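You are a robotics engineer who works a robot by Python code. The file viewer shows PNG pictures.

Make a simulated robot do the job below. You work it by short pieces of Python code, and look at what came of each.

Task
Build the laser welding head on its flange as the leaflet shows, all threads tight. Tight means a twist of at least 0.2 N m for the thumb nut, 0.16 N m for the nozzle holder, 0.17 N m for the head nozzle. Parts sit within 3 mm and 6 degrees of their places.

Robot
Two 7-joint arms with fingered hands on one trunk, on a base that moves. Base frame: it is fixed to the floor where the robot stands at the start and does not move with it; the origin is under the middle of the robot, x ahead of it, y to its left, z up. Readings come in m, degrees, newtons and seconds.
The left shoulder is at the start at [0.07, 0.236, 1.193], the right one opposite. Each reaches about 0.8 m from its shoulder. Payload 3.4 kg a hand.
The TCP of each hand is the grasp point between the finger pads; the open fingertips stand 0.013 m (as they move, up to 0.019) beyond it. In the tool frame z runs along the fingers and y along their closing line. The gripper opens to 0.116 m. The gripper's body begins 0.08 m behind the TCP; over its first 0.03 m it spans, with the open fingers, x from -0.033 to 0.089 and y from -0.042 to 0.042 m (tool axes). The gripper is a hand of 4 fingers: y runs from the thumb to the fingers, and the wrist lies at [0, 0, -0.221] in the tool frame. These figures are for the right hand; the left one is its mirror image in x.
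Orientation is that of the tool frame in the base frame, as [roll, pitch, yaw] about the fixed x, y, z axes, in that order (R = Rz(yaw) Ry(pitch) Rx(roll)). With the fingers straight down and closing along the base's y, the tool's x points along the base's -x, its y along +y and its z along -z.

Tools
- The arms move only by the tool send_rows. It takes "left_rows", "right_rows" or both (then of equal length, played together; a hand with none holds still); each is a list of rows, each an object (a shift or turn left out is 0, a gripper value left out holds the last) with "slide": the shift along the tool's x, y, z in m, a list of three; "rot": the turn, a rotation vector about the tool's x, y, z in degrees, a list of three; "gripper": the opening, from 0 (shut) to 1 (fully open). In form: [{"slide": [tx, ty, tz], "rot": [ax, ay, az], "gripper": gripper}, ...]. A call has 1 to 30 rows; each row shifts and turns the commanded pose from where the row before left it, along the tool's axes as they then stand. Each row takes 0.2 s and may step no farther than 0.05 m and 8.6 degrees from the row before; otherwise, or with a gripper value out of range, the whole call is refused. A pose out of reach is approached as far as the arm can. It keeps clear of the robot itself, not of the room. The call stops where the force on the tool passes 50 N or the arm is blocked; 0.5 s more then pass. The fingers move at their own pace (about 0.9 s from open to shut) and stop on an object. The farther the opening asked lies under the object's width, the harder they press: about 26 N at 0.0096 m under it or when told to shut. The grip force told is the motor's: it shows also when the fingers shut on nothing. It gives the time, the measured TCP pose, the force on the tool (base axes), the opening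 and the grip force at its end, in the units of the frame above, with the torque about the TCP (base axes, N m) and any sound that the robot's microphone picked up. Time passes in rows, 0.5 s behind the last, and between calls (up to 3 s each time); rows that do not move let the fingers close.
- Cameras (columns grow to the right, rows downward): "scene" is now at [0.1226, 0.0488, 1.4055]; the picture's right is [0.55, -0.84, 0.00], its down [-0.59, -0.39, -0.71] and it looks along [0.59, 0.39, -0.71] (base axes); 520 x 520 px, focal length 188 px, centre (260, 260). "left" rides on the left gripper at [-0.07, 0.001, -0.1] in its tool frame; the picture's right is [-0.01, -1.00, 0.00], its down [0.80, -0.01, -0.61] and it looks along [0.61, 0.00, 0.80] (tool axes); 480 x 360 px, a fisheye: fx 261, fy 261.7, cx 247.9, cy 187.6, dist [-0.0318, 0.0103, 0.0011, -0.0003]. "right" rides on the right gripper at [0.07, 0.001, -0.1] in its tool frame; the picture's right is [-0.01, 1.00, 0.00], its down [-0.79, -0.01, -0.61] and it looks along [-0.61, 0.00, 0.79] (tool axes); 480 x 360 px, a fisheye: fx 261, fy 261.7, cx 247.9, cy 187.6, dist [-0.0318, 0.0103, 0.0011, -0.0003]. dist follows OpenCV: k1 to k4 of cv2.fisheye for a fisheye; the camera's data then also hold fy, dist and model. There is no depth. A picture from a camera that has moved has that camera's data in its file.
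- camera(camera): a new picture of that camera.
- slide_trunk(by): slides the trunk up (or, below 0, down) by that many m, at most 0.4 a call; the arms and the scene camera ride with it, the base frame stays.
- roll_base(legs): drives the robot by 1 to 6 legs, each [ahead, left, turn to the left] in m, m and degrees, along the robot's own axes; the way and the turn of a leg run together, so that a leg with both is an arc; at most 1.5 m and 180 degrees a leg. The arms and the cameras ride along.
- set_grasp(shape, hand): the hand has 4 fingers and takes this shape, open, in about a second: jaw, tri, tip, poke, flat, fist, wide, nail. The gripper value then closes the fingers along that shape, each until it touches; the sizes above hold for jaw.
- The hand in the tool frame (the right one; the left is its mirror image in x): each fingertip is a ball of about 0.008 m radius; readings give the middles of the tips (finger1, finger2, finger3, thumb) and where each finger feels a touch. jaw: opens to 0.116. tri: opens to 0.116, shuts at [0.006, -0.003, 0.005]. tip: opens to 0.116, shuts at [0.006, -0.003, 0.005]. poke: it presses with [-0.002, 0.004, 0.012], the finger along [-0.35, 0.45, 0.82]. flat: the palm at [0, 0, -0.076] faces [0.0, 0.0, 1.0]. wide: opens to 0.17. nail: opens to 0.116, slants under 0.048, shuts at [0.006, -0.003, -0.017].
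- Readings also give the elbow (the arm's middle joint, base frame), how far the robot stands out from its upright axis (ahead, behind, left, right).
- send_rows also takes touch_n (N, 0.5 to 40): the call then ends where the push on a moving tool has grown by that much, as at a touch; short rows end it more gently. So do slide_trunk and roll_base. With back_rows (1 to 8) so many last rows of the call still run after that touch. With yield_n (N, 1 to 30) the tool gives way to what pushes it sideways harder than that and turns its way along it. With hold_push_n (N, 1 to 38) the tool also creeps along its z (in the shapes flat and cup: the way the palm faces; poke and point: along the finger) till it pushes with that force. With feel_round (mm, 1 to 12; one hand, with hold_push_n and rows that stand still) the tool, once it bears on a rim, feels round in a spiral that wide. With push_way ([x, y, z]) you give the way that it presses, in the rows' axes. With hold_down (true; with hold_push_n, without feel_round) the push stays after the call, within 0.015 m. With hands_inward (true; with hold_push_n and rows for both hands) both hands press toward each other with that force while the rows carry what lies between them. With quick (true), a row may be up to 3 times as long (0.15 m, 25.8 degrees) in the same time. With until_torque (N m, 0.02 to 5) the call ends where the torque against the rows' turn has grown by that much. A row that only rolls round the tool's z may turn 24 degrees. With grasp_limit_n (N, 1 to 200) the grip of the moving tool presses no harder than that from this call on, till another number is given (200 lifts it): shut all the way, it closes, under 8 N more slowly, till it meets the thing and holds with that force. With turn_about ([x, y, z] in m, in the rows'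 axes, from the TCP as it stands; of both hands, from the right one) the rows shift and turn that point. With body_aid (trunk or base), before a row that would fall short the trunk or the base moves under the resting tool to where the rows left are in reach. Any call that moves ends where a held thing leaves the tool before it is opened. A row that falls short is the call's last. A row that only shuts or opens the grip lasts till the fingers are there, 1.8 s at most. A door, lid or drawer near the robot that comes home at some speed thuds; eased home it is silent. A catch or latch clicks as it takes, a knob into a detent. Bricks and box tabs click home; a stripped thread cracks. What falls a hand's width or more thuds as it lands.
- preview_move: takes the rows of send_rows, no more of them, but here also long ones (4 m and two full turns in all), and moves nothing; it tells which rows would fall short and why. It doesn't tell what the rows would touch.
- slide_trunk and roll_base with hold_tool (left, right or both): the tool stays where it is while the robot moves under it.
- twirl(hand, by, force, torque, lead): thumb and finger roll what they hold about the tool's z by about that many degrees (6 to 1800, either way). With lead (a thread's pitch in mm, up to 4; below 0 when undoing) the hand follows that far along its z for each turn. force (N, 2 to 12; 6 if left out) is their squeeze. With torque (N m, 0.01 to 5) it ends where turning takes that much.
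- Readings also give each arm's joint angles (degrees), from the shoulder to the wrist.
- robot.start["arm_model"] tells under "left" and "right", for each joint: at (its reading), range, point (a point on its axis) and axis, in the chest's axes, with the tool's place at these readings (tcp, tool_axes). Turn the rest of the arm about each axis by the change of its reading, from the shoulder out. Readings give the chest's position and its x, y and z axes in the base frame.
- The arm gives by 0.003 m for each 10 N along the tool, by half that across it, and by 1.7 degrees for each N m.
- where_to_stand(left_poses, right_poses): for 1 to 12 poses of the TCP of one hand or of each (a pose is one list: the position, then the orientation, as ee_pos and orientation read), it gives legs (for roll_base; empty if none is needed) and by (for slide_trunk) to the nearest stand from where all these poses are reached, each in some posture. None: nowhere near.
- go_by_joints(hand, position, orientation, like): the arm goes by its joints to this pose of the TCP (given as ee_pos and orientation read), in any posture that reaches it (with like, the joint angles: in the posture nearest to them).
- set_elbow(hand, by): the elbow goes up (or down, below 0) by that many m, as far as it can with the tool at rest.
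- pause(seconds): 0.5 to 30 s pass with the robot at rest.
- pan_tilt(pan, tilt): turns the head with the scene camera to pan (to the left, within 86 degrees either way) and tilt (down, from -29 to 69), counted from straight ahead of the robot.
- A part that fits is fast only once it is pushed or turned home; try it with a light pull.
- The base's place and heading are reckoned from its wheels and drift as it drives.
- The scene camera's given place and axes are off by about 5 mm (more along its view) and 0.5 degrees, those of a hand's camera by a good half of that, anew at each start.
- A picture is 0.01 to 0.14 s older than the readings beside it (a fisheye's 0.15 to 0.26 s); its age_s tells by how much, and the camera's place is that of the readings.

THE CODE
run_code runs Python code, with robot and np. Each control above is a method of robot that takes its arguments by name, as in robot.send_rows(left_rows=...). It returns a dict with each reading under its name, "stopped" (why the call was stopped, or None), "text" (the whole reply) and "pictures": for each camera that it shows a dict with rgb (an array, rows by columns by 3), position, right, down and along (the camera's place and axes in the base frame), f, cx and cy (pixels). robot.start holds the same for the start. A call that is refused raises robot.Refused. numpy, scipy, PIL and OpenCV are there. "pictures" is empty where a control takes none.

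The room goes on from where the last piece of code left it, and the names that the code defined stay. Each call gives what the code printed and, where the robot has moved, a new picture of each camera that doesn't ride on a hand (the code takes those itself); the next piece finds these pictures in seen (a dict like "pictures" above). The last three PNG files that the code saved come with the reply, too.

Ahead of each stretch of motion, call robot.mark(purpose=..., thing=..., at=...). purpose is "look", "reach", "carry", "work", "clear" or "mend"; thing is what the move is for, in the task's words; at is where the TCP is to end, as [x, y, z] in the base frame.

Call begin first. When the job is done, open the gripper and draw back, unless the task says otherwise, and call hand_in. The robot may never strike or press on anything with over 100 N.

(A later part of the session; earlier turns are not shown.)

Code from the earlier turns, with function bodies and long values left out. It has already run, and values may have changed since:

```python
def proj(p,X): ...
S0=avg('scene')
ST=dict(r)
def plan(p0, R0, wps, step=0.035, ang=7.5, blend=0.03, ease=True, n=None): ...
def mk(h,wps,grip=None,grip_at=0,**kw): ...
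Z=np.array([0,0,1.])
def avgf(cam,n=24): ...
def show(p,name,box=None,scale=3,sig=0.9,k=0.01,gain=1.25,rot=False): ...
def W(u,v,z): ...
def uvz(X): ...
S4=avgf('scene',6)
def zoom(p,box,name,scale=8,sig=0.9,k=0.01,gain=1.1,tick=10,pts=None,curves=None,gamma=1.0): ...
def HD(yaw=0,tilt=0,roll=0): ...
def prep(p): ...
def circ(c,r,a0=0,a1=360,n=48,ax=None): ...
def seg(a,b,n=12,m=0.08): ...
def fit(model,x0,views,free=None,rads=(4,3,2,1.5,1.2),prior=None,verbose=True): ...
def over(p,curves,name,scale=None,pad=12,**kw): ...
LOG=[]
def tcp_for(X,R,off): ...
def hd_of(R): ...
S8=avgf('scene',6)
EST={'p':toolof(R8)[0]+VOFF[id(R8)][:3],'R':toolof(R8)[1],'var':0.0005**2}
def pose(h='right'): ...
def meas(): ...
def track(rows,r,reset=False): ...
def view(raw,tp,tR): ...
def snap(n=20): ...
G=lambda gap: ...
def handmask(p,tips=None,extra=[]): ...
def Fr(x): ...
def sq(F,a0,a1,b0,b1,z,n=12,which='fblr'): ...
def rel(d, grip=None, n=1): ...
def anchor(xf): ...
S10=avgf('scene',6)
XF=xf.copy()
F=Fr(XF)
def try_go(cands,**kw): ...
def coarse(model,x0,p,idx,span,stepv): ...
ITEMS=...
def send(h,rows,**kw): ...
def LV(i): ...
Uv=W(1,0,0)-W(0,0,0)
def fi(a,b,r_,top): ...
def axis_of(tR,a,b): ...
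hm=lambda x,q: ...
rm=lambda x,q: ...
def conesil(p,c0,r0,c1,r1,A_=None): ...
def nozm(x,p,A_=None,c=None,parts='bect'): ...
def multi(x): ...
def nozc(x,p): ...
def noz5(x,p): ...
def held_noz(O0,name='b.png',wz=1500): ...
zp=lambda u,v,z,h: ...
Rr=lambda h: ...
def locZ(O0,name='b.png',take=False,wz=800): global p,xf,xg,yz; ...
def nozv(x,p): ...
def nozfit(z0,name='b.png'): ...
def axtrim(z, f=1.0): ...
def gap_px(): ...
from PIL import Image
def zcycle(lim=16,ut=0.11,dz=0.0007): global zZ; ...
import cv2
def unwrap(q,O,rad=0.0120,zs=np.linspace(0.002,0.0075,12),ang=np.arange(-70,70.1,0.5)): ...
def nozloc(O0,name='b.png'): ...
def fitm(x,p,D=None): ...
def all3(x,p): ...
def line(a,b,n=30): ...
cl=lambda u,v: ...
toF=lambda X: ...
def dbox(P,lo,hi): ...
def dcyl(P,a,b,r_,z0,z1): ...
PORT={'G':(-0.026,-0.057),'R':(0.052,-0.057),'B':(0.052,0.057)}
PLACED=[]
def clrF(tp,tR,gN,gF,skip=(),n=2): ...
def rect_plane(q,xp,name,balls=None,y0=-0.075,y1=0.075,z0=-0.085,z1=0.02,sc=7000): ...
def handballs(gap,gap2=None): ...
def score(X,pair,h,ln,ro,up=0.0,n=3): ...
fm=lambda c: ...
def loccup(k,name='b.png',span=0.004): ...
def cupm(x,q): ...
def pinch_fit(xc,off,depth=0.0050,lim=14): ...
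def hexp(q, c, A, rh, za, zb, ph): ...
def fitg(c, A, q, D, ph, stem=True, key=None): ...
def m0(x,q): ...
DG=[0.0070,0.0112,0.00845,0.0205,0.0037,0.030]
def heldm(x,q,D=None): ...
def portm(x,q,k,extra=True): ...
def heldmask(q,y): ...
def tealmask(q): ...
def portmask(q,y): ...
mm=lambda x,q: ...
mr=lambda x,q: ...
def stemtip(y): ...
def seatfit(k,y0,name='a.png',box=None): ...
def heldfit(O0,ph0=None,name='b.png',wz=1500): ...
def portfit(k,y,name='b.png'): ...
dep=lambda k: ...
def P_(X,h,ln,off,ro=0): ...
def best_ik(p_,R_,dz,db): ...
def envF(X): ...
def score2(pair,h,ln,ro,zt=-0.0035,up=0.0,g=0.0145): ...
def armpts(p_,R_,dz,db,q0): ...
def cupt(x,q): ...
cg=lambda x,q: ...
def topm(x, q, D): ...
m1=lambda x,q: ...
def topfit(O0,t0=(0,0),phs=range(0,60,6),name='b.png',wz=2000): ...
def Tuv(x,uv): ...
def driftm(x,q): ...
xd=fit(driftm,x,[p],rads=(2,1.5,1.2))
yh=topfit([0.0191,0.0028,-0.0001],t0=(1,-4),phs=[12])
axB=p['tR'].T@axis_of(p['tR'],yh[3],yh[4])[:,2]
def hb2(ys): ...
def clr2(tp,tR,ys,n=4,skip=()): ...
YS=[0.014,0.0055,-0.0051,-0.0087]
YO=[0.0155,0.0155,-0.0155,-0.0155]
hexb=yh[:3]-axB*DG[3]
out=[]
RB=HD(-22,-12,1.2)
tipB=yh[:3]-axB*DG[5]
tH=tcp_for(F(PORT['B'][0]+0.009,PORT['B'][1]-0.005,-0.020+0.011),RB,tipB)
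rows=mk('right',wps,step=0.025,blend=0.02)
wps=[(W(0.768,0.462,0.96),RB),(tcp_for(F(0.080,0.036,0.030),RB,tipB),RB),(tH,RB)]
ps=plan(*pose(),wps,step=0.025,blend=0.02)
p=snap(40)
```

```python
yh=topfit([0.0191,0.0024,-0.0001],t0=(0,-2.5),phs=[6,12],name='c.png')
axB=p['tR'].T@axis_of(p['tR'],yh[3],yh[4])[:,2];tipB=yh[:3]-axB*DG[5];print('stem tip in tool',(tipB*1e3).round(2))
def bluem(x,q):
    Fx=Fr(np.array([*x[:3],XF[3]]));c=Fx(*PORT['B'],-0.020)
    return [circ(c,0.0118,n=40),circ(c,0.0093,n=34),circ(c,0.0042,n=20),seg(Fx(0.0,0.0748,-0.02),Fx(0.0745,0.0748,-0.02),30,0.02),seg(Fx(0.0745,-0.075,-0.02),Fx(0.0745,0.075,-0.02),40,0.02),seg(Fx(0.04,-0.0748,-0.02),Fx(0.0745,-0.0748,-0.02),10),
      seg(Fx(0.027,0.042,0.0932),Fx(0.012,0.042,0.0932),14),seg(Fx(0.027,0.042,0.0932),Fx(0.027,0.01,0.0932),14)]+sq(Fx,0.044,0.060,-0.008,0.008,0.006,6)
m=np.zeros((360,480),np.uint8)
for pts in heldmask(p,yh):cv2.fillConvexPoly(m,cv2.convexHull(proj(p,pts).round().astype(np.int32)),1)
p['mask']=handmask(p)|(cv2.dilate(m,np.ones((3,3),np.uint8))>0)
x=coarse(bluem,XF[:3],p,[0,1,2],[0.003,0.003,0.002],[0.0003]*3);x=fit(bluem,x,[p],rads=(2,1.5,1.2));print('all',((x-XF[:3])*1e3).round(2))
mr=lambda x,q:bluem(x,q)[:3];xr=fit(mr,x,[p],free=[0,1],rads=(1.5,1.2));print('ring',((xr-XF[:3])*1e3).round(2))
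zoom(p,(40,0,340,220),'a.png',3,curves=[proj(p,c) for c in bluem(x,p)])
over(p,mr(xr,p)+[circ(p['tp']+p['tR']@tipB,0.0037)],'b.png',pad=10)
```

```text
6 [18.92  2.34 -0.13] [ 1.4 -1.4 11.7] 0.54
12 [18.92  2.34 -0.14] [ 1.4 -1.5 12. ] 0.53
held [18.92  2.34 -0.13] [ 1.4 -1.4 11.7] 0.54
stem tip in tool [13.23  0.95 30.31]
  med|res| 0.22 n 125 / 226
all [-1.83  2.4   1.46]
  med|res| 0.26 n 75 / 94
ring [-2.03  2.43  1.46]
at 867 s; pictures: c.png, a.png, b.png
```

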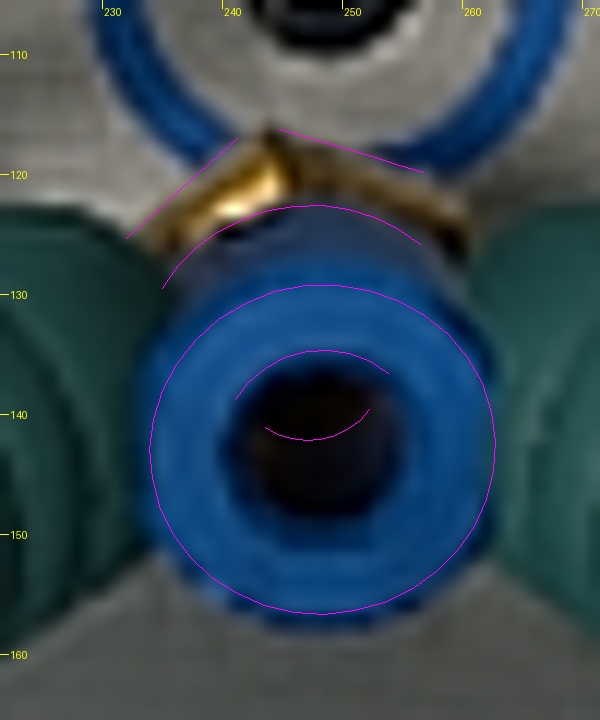

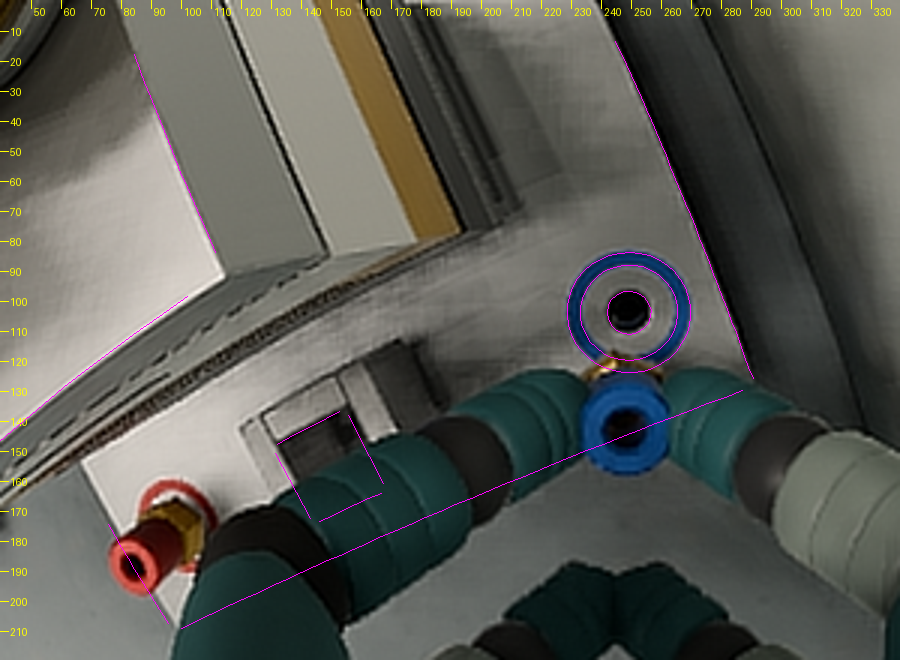

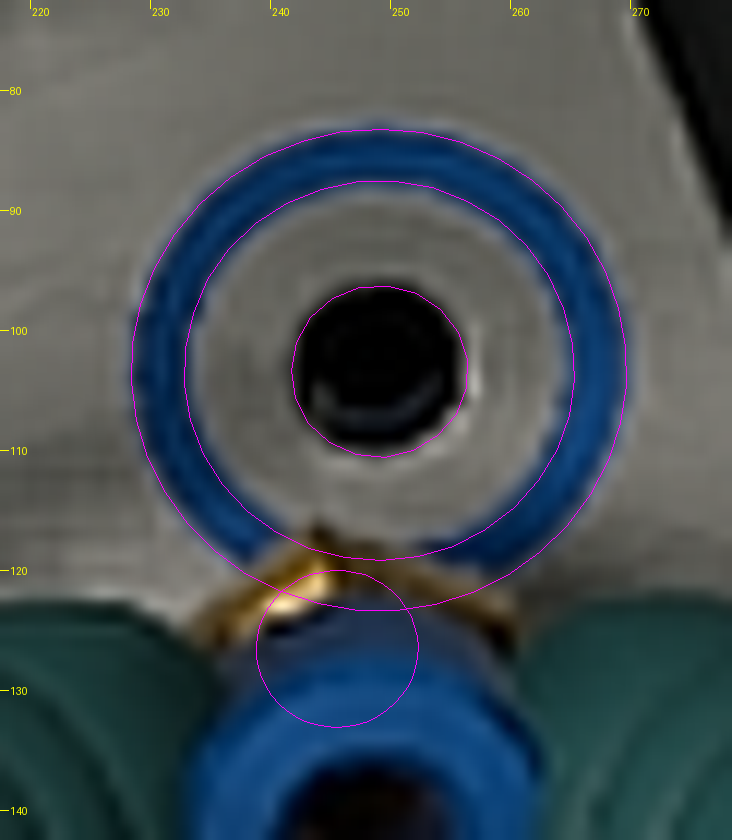

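```python
xB=np.array([(x[0]+xr[0])/2,(x[1]+xr[1])/2,x[2]])
pk=p;raw=dict(p['raw']);raw['f32']=(255*(np.clip(raw['f32'],0,255)/255.)**0.45).astype(np.float32);raw.pop('dc',None);prep(raw)
p=view(raw,pk['tp'],pk['tR']);y2=topfit([0.0190,0.0023,-0.0001],t0=(1,-2),phs=[12],name='c.png');p=pk
ax2=p['tR'].T@axis_of(p['tR'],y2[3],y2[4])[:,2];print((y2[:3]-ax2*DG[5])*1e3)
```

```text
12 [18.87  2.36 -0.09] [ 1.6 -1.9 14.1] 0.56
held [18.87  2.36 -0.09] [ 1.6 -1.9 14.1] 0.56
[13.27505573  0.7121666  30.35559985]
at 867 s; pictures: c.png
```

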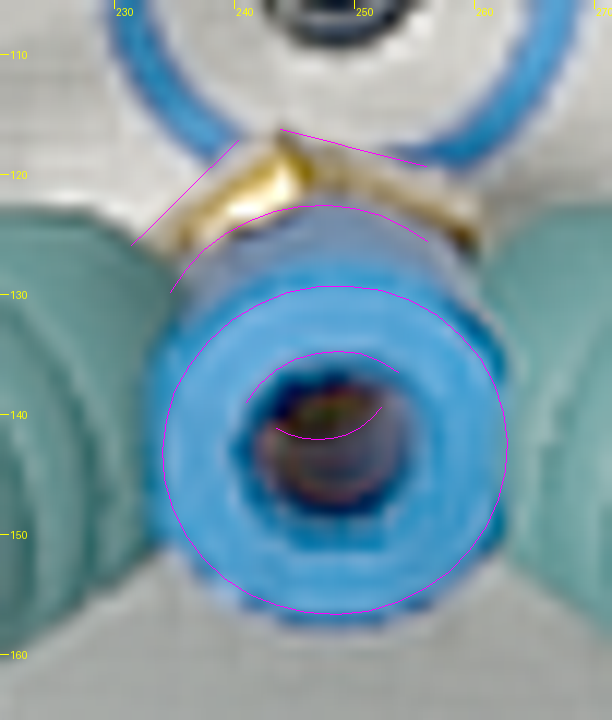

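```python
anchor(np.array([*xB,XF[3]]));tipB=np.array([0.0130,0.0008,0.0303])
tipW=lambda:EST['p']+EST['R']@tipB
d=F(*PORT['B'],-0.020+0.004)-tipW();print(uvz(d)*1e3)
r=send('right',rel(d,n=4)+[{},{}],touch_n=2.5)
p=snap(40)
m=np.zeros((360,480),np.uint8)
for pts in heldmask(p,yh):cv2.fillConvexPoly(m,cv2.convexHull(proj(p,pts).round().astype(np.int32)),1)
p['mask']=handmask(p)|(cv2.dilate(m,np.ones((3,3),np.uint8))>0)
x=coarse(bluem,XF[:3],p,[0,1,2],[0.002,0.002,0.001],[0.0003]*3);x=fit(bluem,x,[p],rads=(2,1.5,1.2));print('all',((x-XF[:3])*1e3).round(2))
xr=fit(mr,x,[p],free=[0,1],rads=(1.5,1.2));print('ring',((xr-XF[:3])*1e3).round(2))
over(p,mr(xr,p)+[circ(p['tp']+p['tR']@tipB,0.0037)],'b.png',pad=18);show(p,'a.png',None,2)
print((toF(tipW())-np.array([*PORT['B'],-0.02]))*1e3)
```

```text
anchor shift mm [ 1.93 -2.41 -1.46]
[-10.09237095   6.73062899  -4.9475042 ]
t=868.5 stop=None F=[-1.1, 0.4, -0.2] T=[-0.05, 0.02, 0.01] gap=0.0051 gf=13.9 J=[33.0, 47.1, -12.8, 43.8, 58.5, -83.9, -15.8] elb=[0.59 0.38 1.19]
   n 6 tcp [0.7412 0.6276 0.904 ] inn [-2.   3.2  2. ] hd [-21.99 -11.9    1.16] tips [[18.5, 13.2, 3.7], [-18.3, 5.5, 4.6], [-18.9, -5.1, 4.4], [18.4, -10.1, 4.3]]
   left_mean force : [0.21, 0.05, 0.08]
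   right_mean force : [-0.32, -0.05, -0.35]
   right_touch : [[0.0181, 0.008, 0.005], None, None, [0.0194, -0.0053, 0.0052]]
  med|res| 0.16 n 33 / 226
all [-2.1  -1.92 -0.94]
  med|res| 0.07 n 7 / 94
ring [-2.13 -2.28 -0.94]
[-1.95621385  3.15174971  6.00248445]
at 869 s; pictures: scene, b.png, a.png
```

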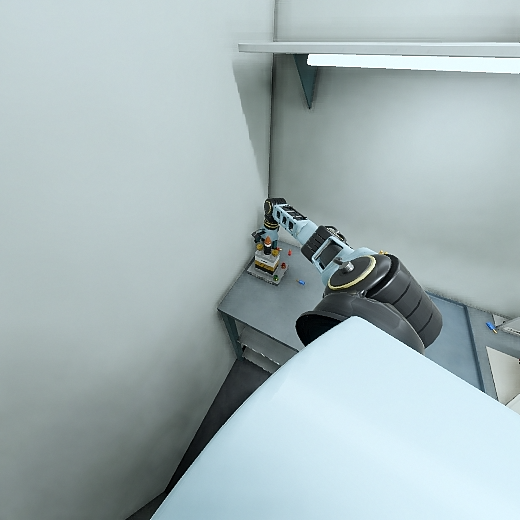

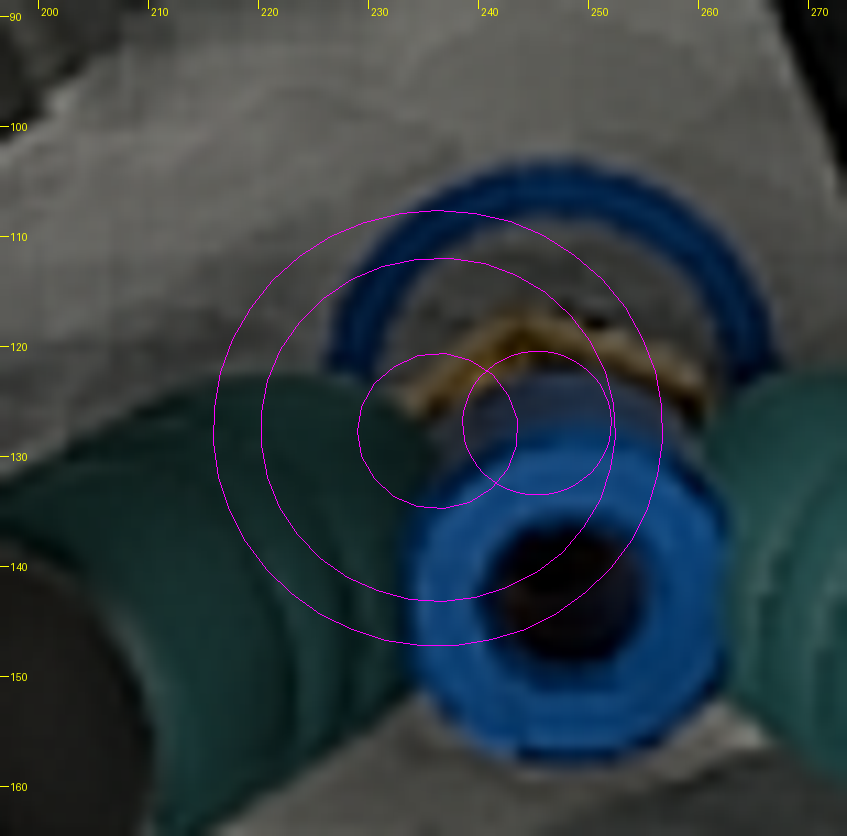

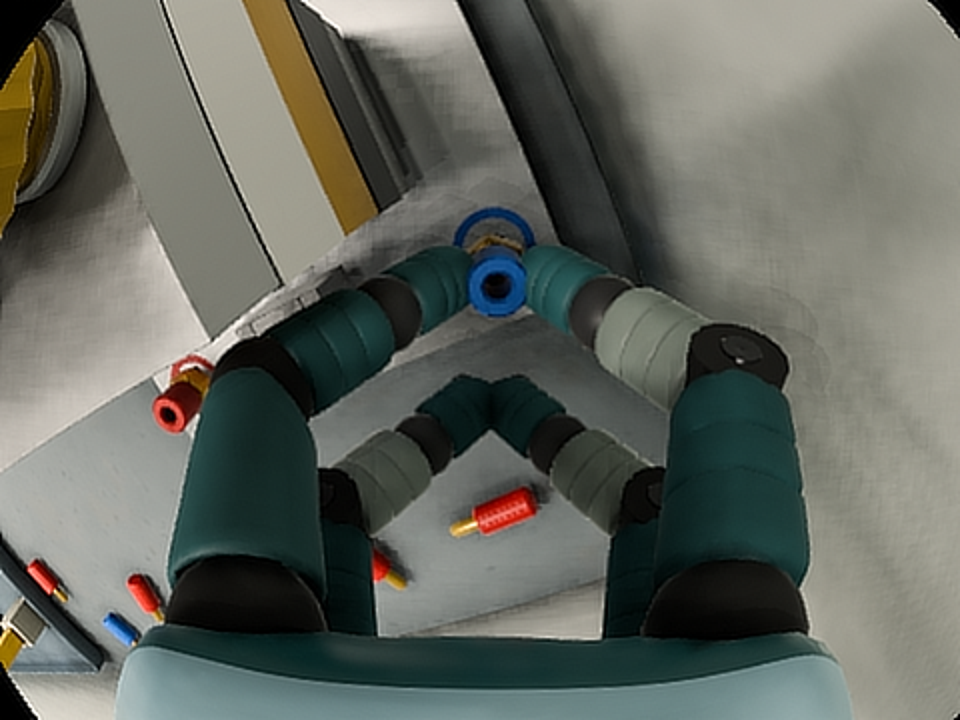

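```python
BIAS=W(-0.0016,0.0025,0.0008)
_track=track
def track(rows,r,reset=False):
    r2=dict(r);r2['right_ee_pos']=(np.array(r['right_ee_pos'])-BIAS).tolist();return _track(rows,r2,reset)
EST['p']=EST['p']+F(*PORT['B'],-0.016)-tipW();EST['var']=0.0003**2
p=view(p['raw'],*pose())
def bluefit(name='b.png'):
    m=np.zeros((360,480),np.uint8)
    for pts in heldmask(p,yh):cv2.fillConvexPoly(m,cv2.convexHull(proj(p,pts).round().astype(np.int32)),1)
    p['mask']=handmask(p)|(cv2.dilate(m,np.ones((3,3),np.uint8))>0)
    x=coarse(bluem,XF[:3],p,[0,1,2],[0.002,0.002,0.001],[0.0003]*3);x=fit(bluem,x,[p],rads=(2,1.5,1.2),prior=lambda x:np.array([(x[2]-XF[2])*500]));print('all',((x-XF[:3])*1e3).round(2))
    xr=fit(mr,x,[p],free=[0,1],rads=(1.5,1.2));print('ring',((xr-XF[:3])*1e3).round(2))
    over(p,mr(xr,p)+[circ(p['tp']+p['tR']@tipB,0.0037)],name,pad=18);return x,xr
x,xr=bluefit()
zoom(p,(40,0,340,220),'a.png',3,curves=[proj(p,c) for c in bluem(x,p)])
```

```text
  med|res| 0.18 n 86 / 226
all [-0.3   1.02 -1.27]
  med|res| 0.23 n 29 / 94
ring [-0.19  0.99 -1.27]
at 869 s; pictures: b.png, a.png
```

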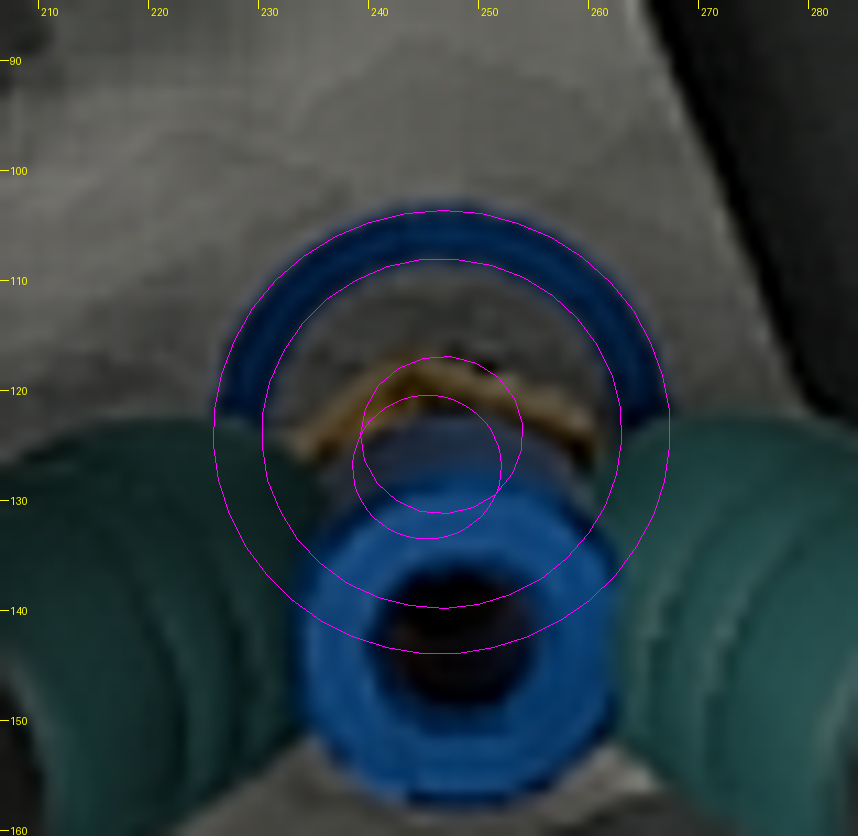

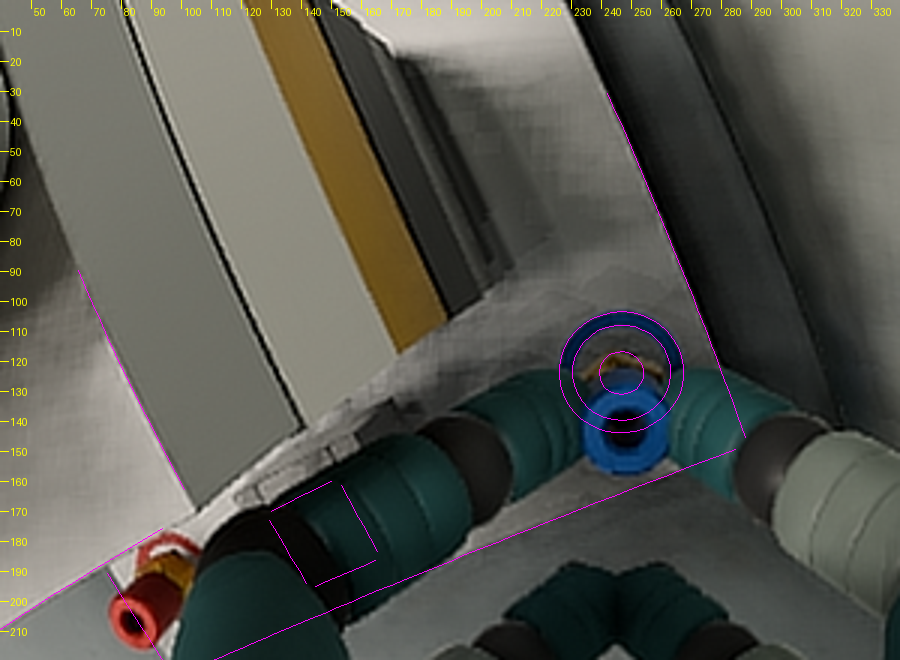

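```python
anchor(np.array([(x[0]+xr[0])/2,(x[1]+xr[1])/2-0.0001,XF[2]-0.0008,XF[3]]))
d=F(*PORT['B'],-0.020)-tipW();print(uvz(d)*1e3);h0=-d[2];d[2]=-0.001
r=send('right',rel(d)+[{}]+rel(-Z*(h0-0.001+0.007),n=8),touch_n=3)
print('stem tip rel port',((toF(tipW())-np.array([*PORT['B'],-0.02]))*1e3).round(1))
p=snap(30);show(p,'a.png',(205,90,290,175),10,gain=2.0)
```

```text
anchor shift mm [ 0.24 -0.9   0.8 ]
[-0.24368616  0.90197669 -4.8       ]
t=871.4 stop=stopped in row 10 (right hand): the force on the tool changed by as much as was asked; the commanded pose now lies on the row's line, as far along as the tool got F=[-0.8, 0.6, 1.5] T=[0.04, 0.03, 0.01] gap=0.0051 gf=14.0 J=[34.9, 45.7, -13.6, 39.9, 57.6, -82.4, -17.5] elb=[0.58 0.39 1.18]
   n 10 tcp [0.7409 0.6288 0.8951] inn [-2.2  4.4  4.1] hd [-21.99 -12.03   1.11] tips [[18.5, 13.2, 3.7], [-18.3, 5.5, 4.6], [-18.9, -5.1, 4.4], [18.4, -10.1, 4.3]]
   right_touch : [[0.0182, 0.008, 0.0042], None, None, [0.0196, -0.0049, 0.0039]]
   stopped in row 10 (right hand) : the force on the tool changed by as much as was asked; the commanded pose now lies on the row's line, as far along as the tool got
stem tip rel port [-2.3  4.3 -2.9]
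at 871 s; pictures: scene, a.png
```

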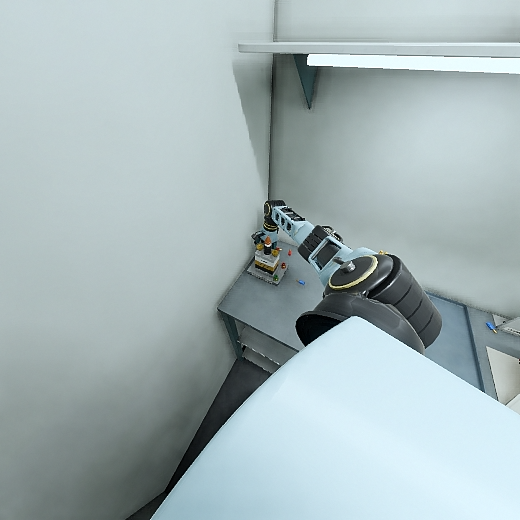

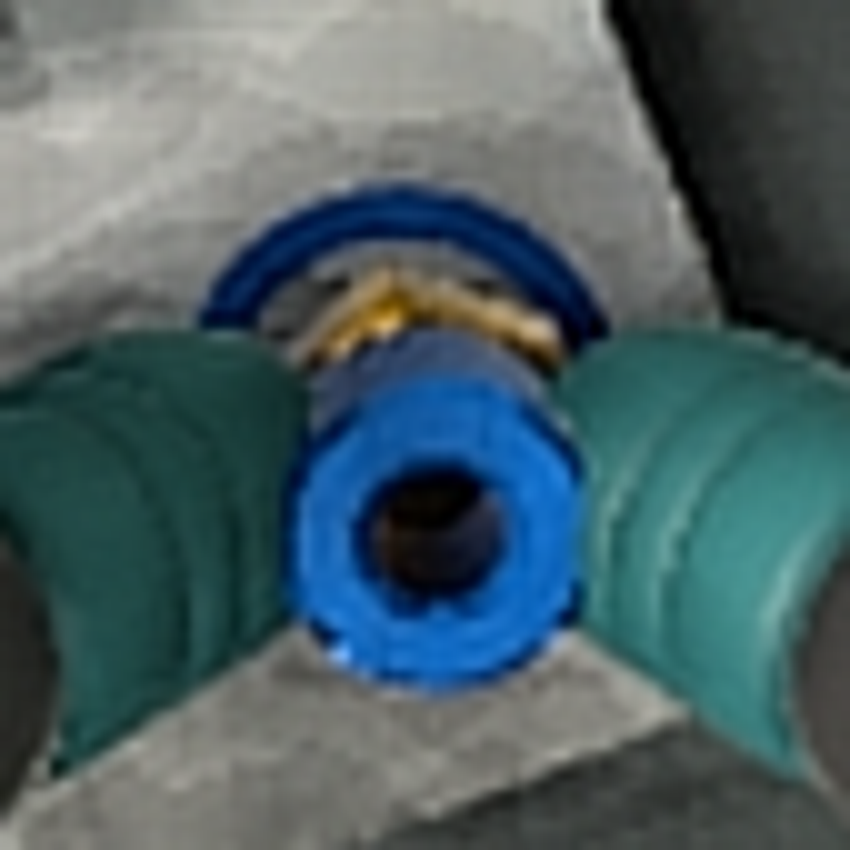

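```python
track=_track;_meas=meas;BIAS=W(-0.0018,0.0032,0.0010)
def meas():
    m,R=_meas();return m-BIAS,R
EST['p']=EST['p']-BIAS
p=view(p['raw'],*pose())
x,xr=bluefit()
zoom(p,(0,0,340,240),'a.png',3,curves=[proj(p,c) for c in bluem(x,p)])
yh2=topfit([0.0189,0.0024,-0.0003],t0=(1,-2),phs=[12],name='c.png')
c=Fr(np.array([*xr,XF[3]]))(*PORT['B'],-0.020);A=axis_of(p['tR'],yh2[3],yh2[4]);top=p['tp']+p['tR']@yh2[:3]
print('stem tip rel port',(axis_of(p['tR'],0,0).T@(top-A[:,2]*DG[5]-c)*1e3).round(2),'top',(axis_of(p['tR'],0,0).T@(top-c)*1e3).round(2))
```

```text
  med|res| 0.18 n 77 / 226
all [0.04 0.43 0.58]
  med|res| 0.2 n 18 / 94
ring [0.07 0.41 0.58]
12 [18.79  2.33 -0.34] [ 2.  -2.1 10. ] 0.53
held [18.79  2.33 -0.34] [ 2.  -2.1 10. ] 0.53
stem tip rel port [-1.13  0.3  -4.22] top [-0.05  1.41 26.74]
at 871 s; pictures: b.png, a.png, c.png
```

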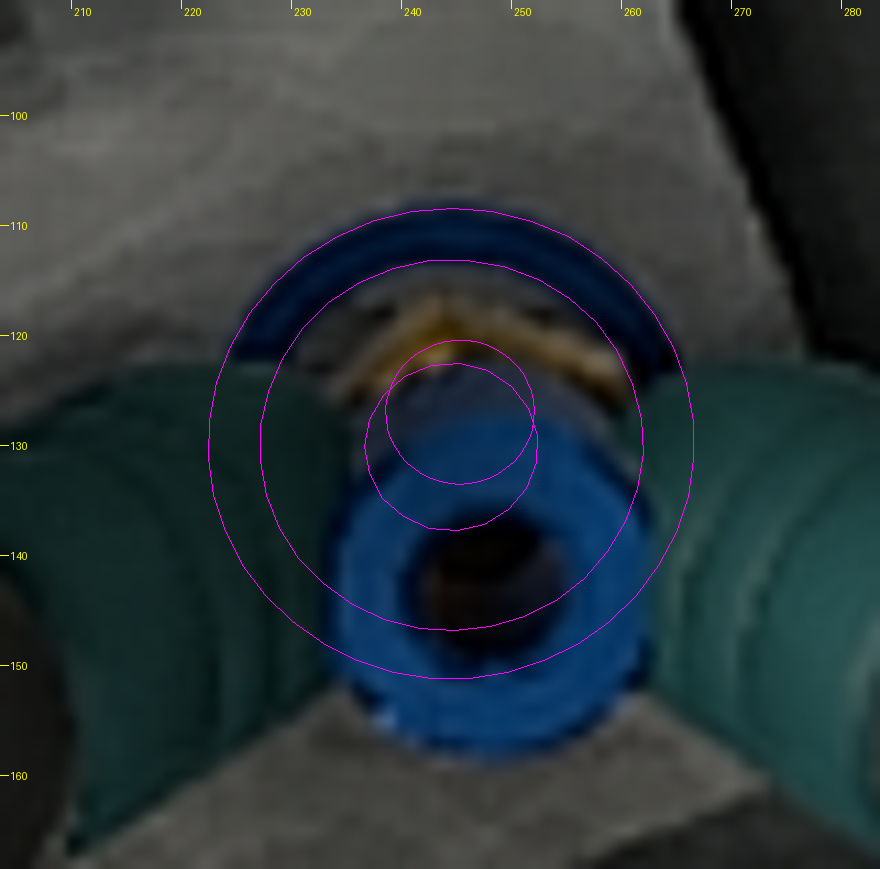

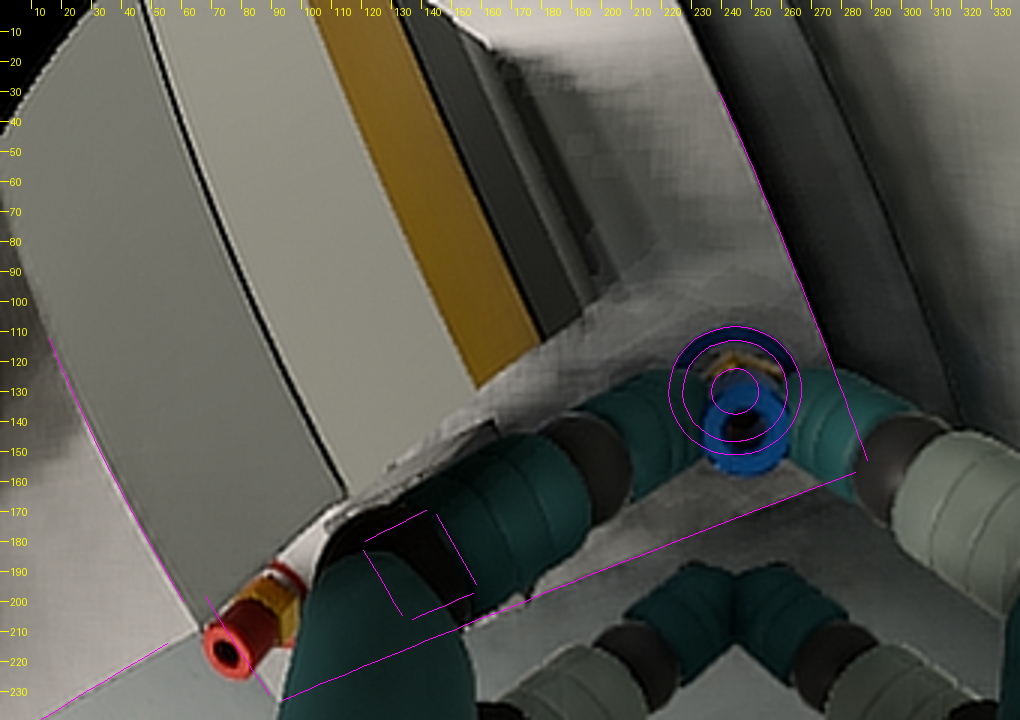

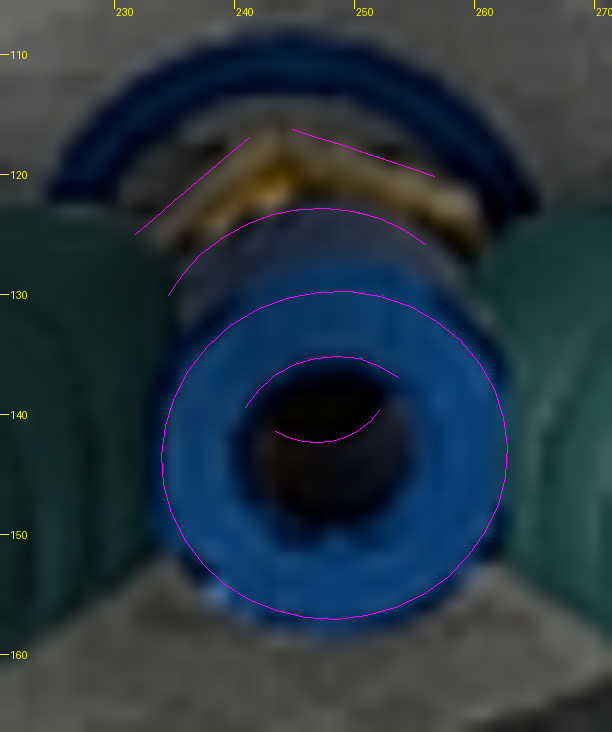

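```python
anchor(np.array([*x,XF[3]]))
robot.mark(purpose='work',thing='blue fitting',at=(EST['p']-Z*0.0065).tolist())
yv=EST['R'][:,1].copy();yv[2]=0
r=send('right',rel(-yv*0.0009-Z*0.002,n=2)+rel(-Z*0.004,n=4),touch_n=5)
print('stem tip rel port',((toF(tipW())-np.array([*PORT['B'],-0.02]))*1e3).round(1))
if not r['stopped'] and np.linalg.norm(r['right_force'][:2])<3:
    r=send('right',rel(-Z*0.0062,n=6)+[{},{}],touch_n=11,grasp_limit_n=18)
    print('stem tip rel port',((toF(tipW())-np.array([*PORT['B'],-0.02]))*1e3).round(1),r.get('heard'))
p=snap(30);show(p,'a.png',(205,90,290,175),10,gain=2.0)
```

```text
anchor shift mm [-0.04 -0.43 -0.58]
t=873.1 stop=None F=[0.5, -0.5, -0.6] T=[0.03, -0.01, -0.01] gap=0.0051 gf=14.2 J=[34.7, 45.3, -13.6, 39.2, 57.5, -81.6, -18.0] elb=[0.58 0.39 1.18]
   n 6 tcp [0.7423 0.6243 0.8875] inn [-1.  -0.6 -0.9] hd [-21.99 -11.98   1.11] tips [[18.5, 13.2, 3.7], [-18.3, 5.5, 4.6], [-18.9, -5.1, 4.4], [18.4, -10.1, 4.3]]
   right_touch : [[0.017, 0.0082, 0.0037], None, None, [0.0189, -0.0052, 0.0043]]
stem tip rel port [ -0.9  -0.2 -10.5]
t=874.9 stop=None F=[2.9, 0.3, 6.0] T=[0.04, 0.12, -0.03] gap=0.0052 gf=18.1 J=[35.8, 44.7, -13.9, 36.9, 57.2, -80.8, -19.1] elb=[0.58 0.39 1.18]
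   n 8 tcp [0.7423 0.6243 0.8814] inn [ 0.9 -0.1  2.1] hd [-21.98 -12.03   1.19] tips [[18.5, 13.2, 3.7], [-18.3, 5.5, 4.6], [-19.1, -5.9, 3.0], [18.4, -10.1, 4.3]]
   left_mean force : [0.02, -0.17, -0.43]
   right_mean force : [3.0, 0.66, 6.16]
   right_touch : [[0.0179, 0.0089, 0.0044], None, None, [0.0185, -0.0058, 0.0042]]
   heard : snap
stem tip rel port [ -0.8  -0.1 -16.6] snap
at 875 s; pictures: scene, a.png
```

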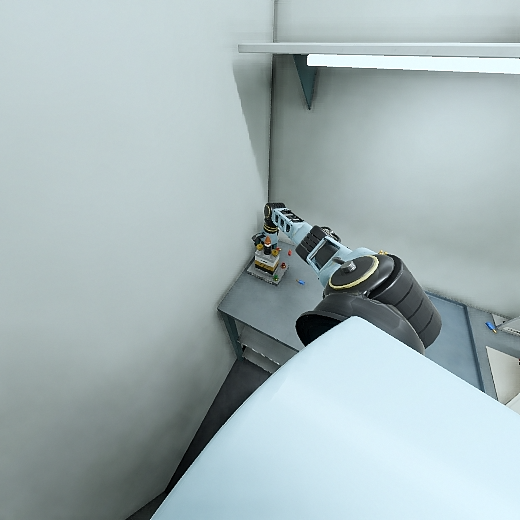

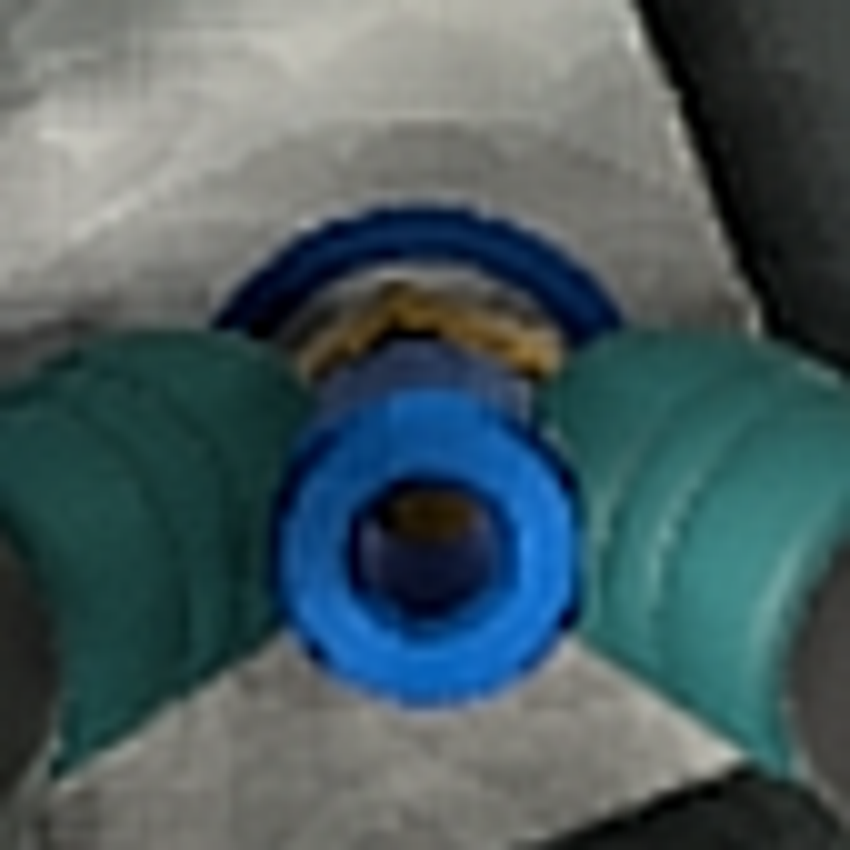

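```python
r=send('right',rel(Z*0.0075+Uv*0.001,n=4)+[{},{}])
print('pull',r['right_mean force'])
robot.mark(purpose='clear',thing='blue fitting',at=(EST['p']+Z*0.03+Uv*0.012).tolist())
r=send('right',[{'gripper':G(0.0150)}])
print(r['right_touch'] if 'right_touch' in r else None)
p=snap(30);show(p,'a.png',(195,90,300,185),9,gain=2.0)
```

```text
t=876.2 stop=None F=[-0.5, -0.7, -7.5] T=[-0.02, -0.12, 0.05] gap=0.0049 gf=17.4 J=[34.8, 45.2, -13.7, 39.1, 57.3, -81.6, -17.9] elb=[0.58 0.39 1.18]
   n 6 tcp [0.7434 0.6243 0.8886] inn [ 0.6  0.2 -3.8] hd [-21.98 -11.77   1.04] tips [[18.5, 13.2, 3.7], [-18.3, 5.5, 4.6], [-19.1, -5.9, 3.0], [18.4, -10.1, 4.3]]
   left_mean force : [-0.28, -0.24, 0.29]
   right_mean force : [0.1, -1.18, -5.51]
   right_touch : [[0.0182, 0.0083, 0.0041], None, None, [0.0185, -0.0046, 0.0046]]
pull [0.1, -1.18, -5.51]
t=879.0 stop=None F=[-0.1, 1.0, 0.5] T=[0.03, -0.02, 0.03] gap=0.0149 gf=0.0 J=[35.0, 45.1, -13.8, 38.6, 57.1, -81.5, -18.2] elb=[0.58 0.39 1.18]
   n 1 tcp [0.7434 0.6243 0.8886] inn [-0.3 -0.6 -3.6] hd [-21.98 -11.77   1.04] tips [[19.2, 15.7, 4.1], [-19.0, 15.4, 3.8], [-19.4, -15.6, 4.0], [18.1, -15.1, 4.3]]
   left_mean force : [-0.21, 0.04, -0.05]
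   right_mean force : [0.41, 0.05, -0.64]
   right_touch : [[0.0175, 0.0079, 0.0044], None, [-0.017, -0.0156, 0.0131], None]
[[0.0175, 0.0079, 0.0044], None, [-0.017, -0.0156, 0.0131], None]
at 879 s; pictures: scene, a.png
```

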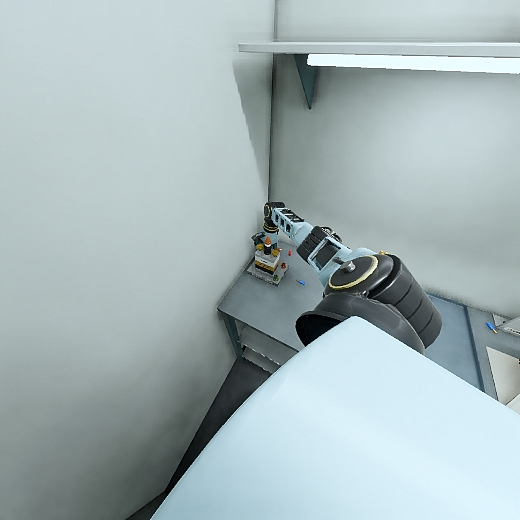

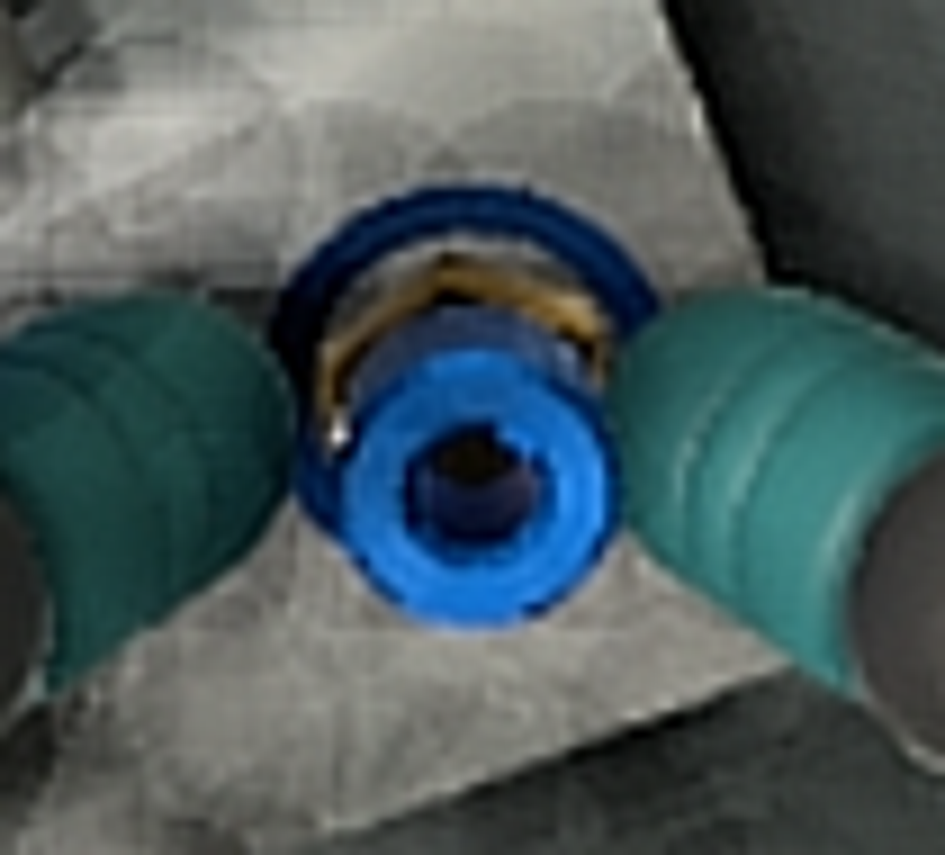

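```python
PLACED.append('B');ITEMS['fitBp']=[fi(*PORT['B'],0.0075,0.002)]
def vlist(X,maxd=0.4):
    o=[]
    for i in range(len(LOG)):
        try:q=LV(i)
        except Exception: continue
        if np.dot(X-q['position'],q['along'])<=0.02: continue
        c=proj(q,np.array([X]))[0];d=np.linalg.norm(q['position']-X)
        if 15<c[0]<465 and 15<c[1]<300 and d<maxd and np.hypot(c[0]-248,c[1]-188)<245 and not handmask(q)[int(c[1]),int(c[0])]:o.append((round(float(d),3),i,np.round(uvz(q['position']-X),2).tolist(),c.round().tolist()))
    return sorted(o)
for X in (W(0.812,0.188,1.03),W(0.812,0.188,0.875),W(0.821,0.0885,0.885)):
    print(vlist(X)[:14]);print()
```

```text
[]

[(0.229, 218, [-0.2, -0.04, 0.1], [191.0, 266.0]), (0.229, 219, [-0.2, -0.04, 0.09], [191.0, 266.0]), (0.288, 235, [-0.21, 0.01, 0.19], [290.0, 287.0]), (0.375, 182, [-0.17, 0.23, 0.25], [288.0, 214.0]), (0.375, 183, [-0.17, 0.23, 0.25], [288.0, 214.0]), (0.395, 236, [-0.24, 0.25, 0.19], [27.0, 245.0]), (0.398, 92, [-0.32, -0.22, 0.1], [212.0, 294.0])]

[(0.075, 127, [-0.03, 0.03, 0.06], [337.0, 58.0]), (0.095, 126, [-0.03, 0.03, 0.08], [325.0, 25.0]), (0.101, 128, [-0.02, 0.03, 0.09], [312.0, 20.0]), (0.168, 99, [-0.11, -0.1, 0.08], [427.0, 215.0]), (0.169, 100, [-0.11, -0.1, 0.08], [428.0, 216.0]), (0.199, 197, [-0.19, 0.04, 0.06], [425.0, 290.0]), (0.201, 194, [-0.19, 0.04, 0.06], [423.0, 281.0]), (0.201, 195, [-0.19, 0.05, 0.06], [423.0, 289.0]), (0.201, 196, [-0.19, 0.05, 0.06], [423.0, 291.0]), (0.21, 32, [-0.17, -0.03, 0.12], [255.0, 267.0]), (0.21, 33, [-0.17, -0.03, 0.12], [255.0, 267.0]), (0.21, 34, [-0.17, -0.03, 0.12], [255.0, 267.0]), (0.221, 157, [-0.2, 0.01, 0.1], [47.0, 213.0]), (0.231, 156, [-0.2, 0.01, 0.12], [59.0, 194.0])]
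at 879 s; pictures: none, as the robot has not moved
```

```python
show(LV(127),'a.png',(240,0,440,150),5,gain=1.3)
q=LV(218);show(q,'b.png',(140,220,240,330),8,gain=1.3)
s=avgf('scene',10)
tiles=[]
for k,o in (('S0',S0),('S4',S4),('S8',S8),('S10',S10)):
    if 'f32' not in o:o['f32']=o['rgb'].astype(np.float32)
    c=proj(o,W(0.812,0.188,0.96)[None])[0].astype(int)
    tiles.append(np.array(Image.fromarray(np.clip(o['f32'],0,255).astype(np.uint8)).crop((c[0]-14,c[1]-30,c[0]+14,c[1]+32)).resize((280,620),Image.BICUBIC)))
Image.fromarray(np.hstack(tiles)).save('c.png')
```

```text
at 879 s; pictures: a.png, b.png, c.png
```

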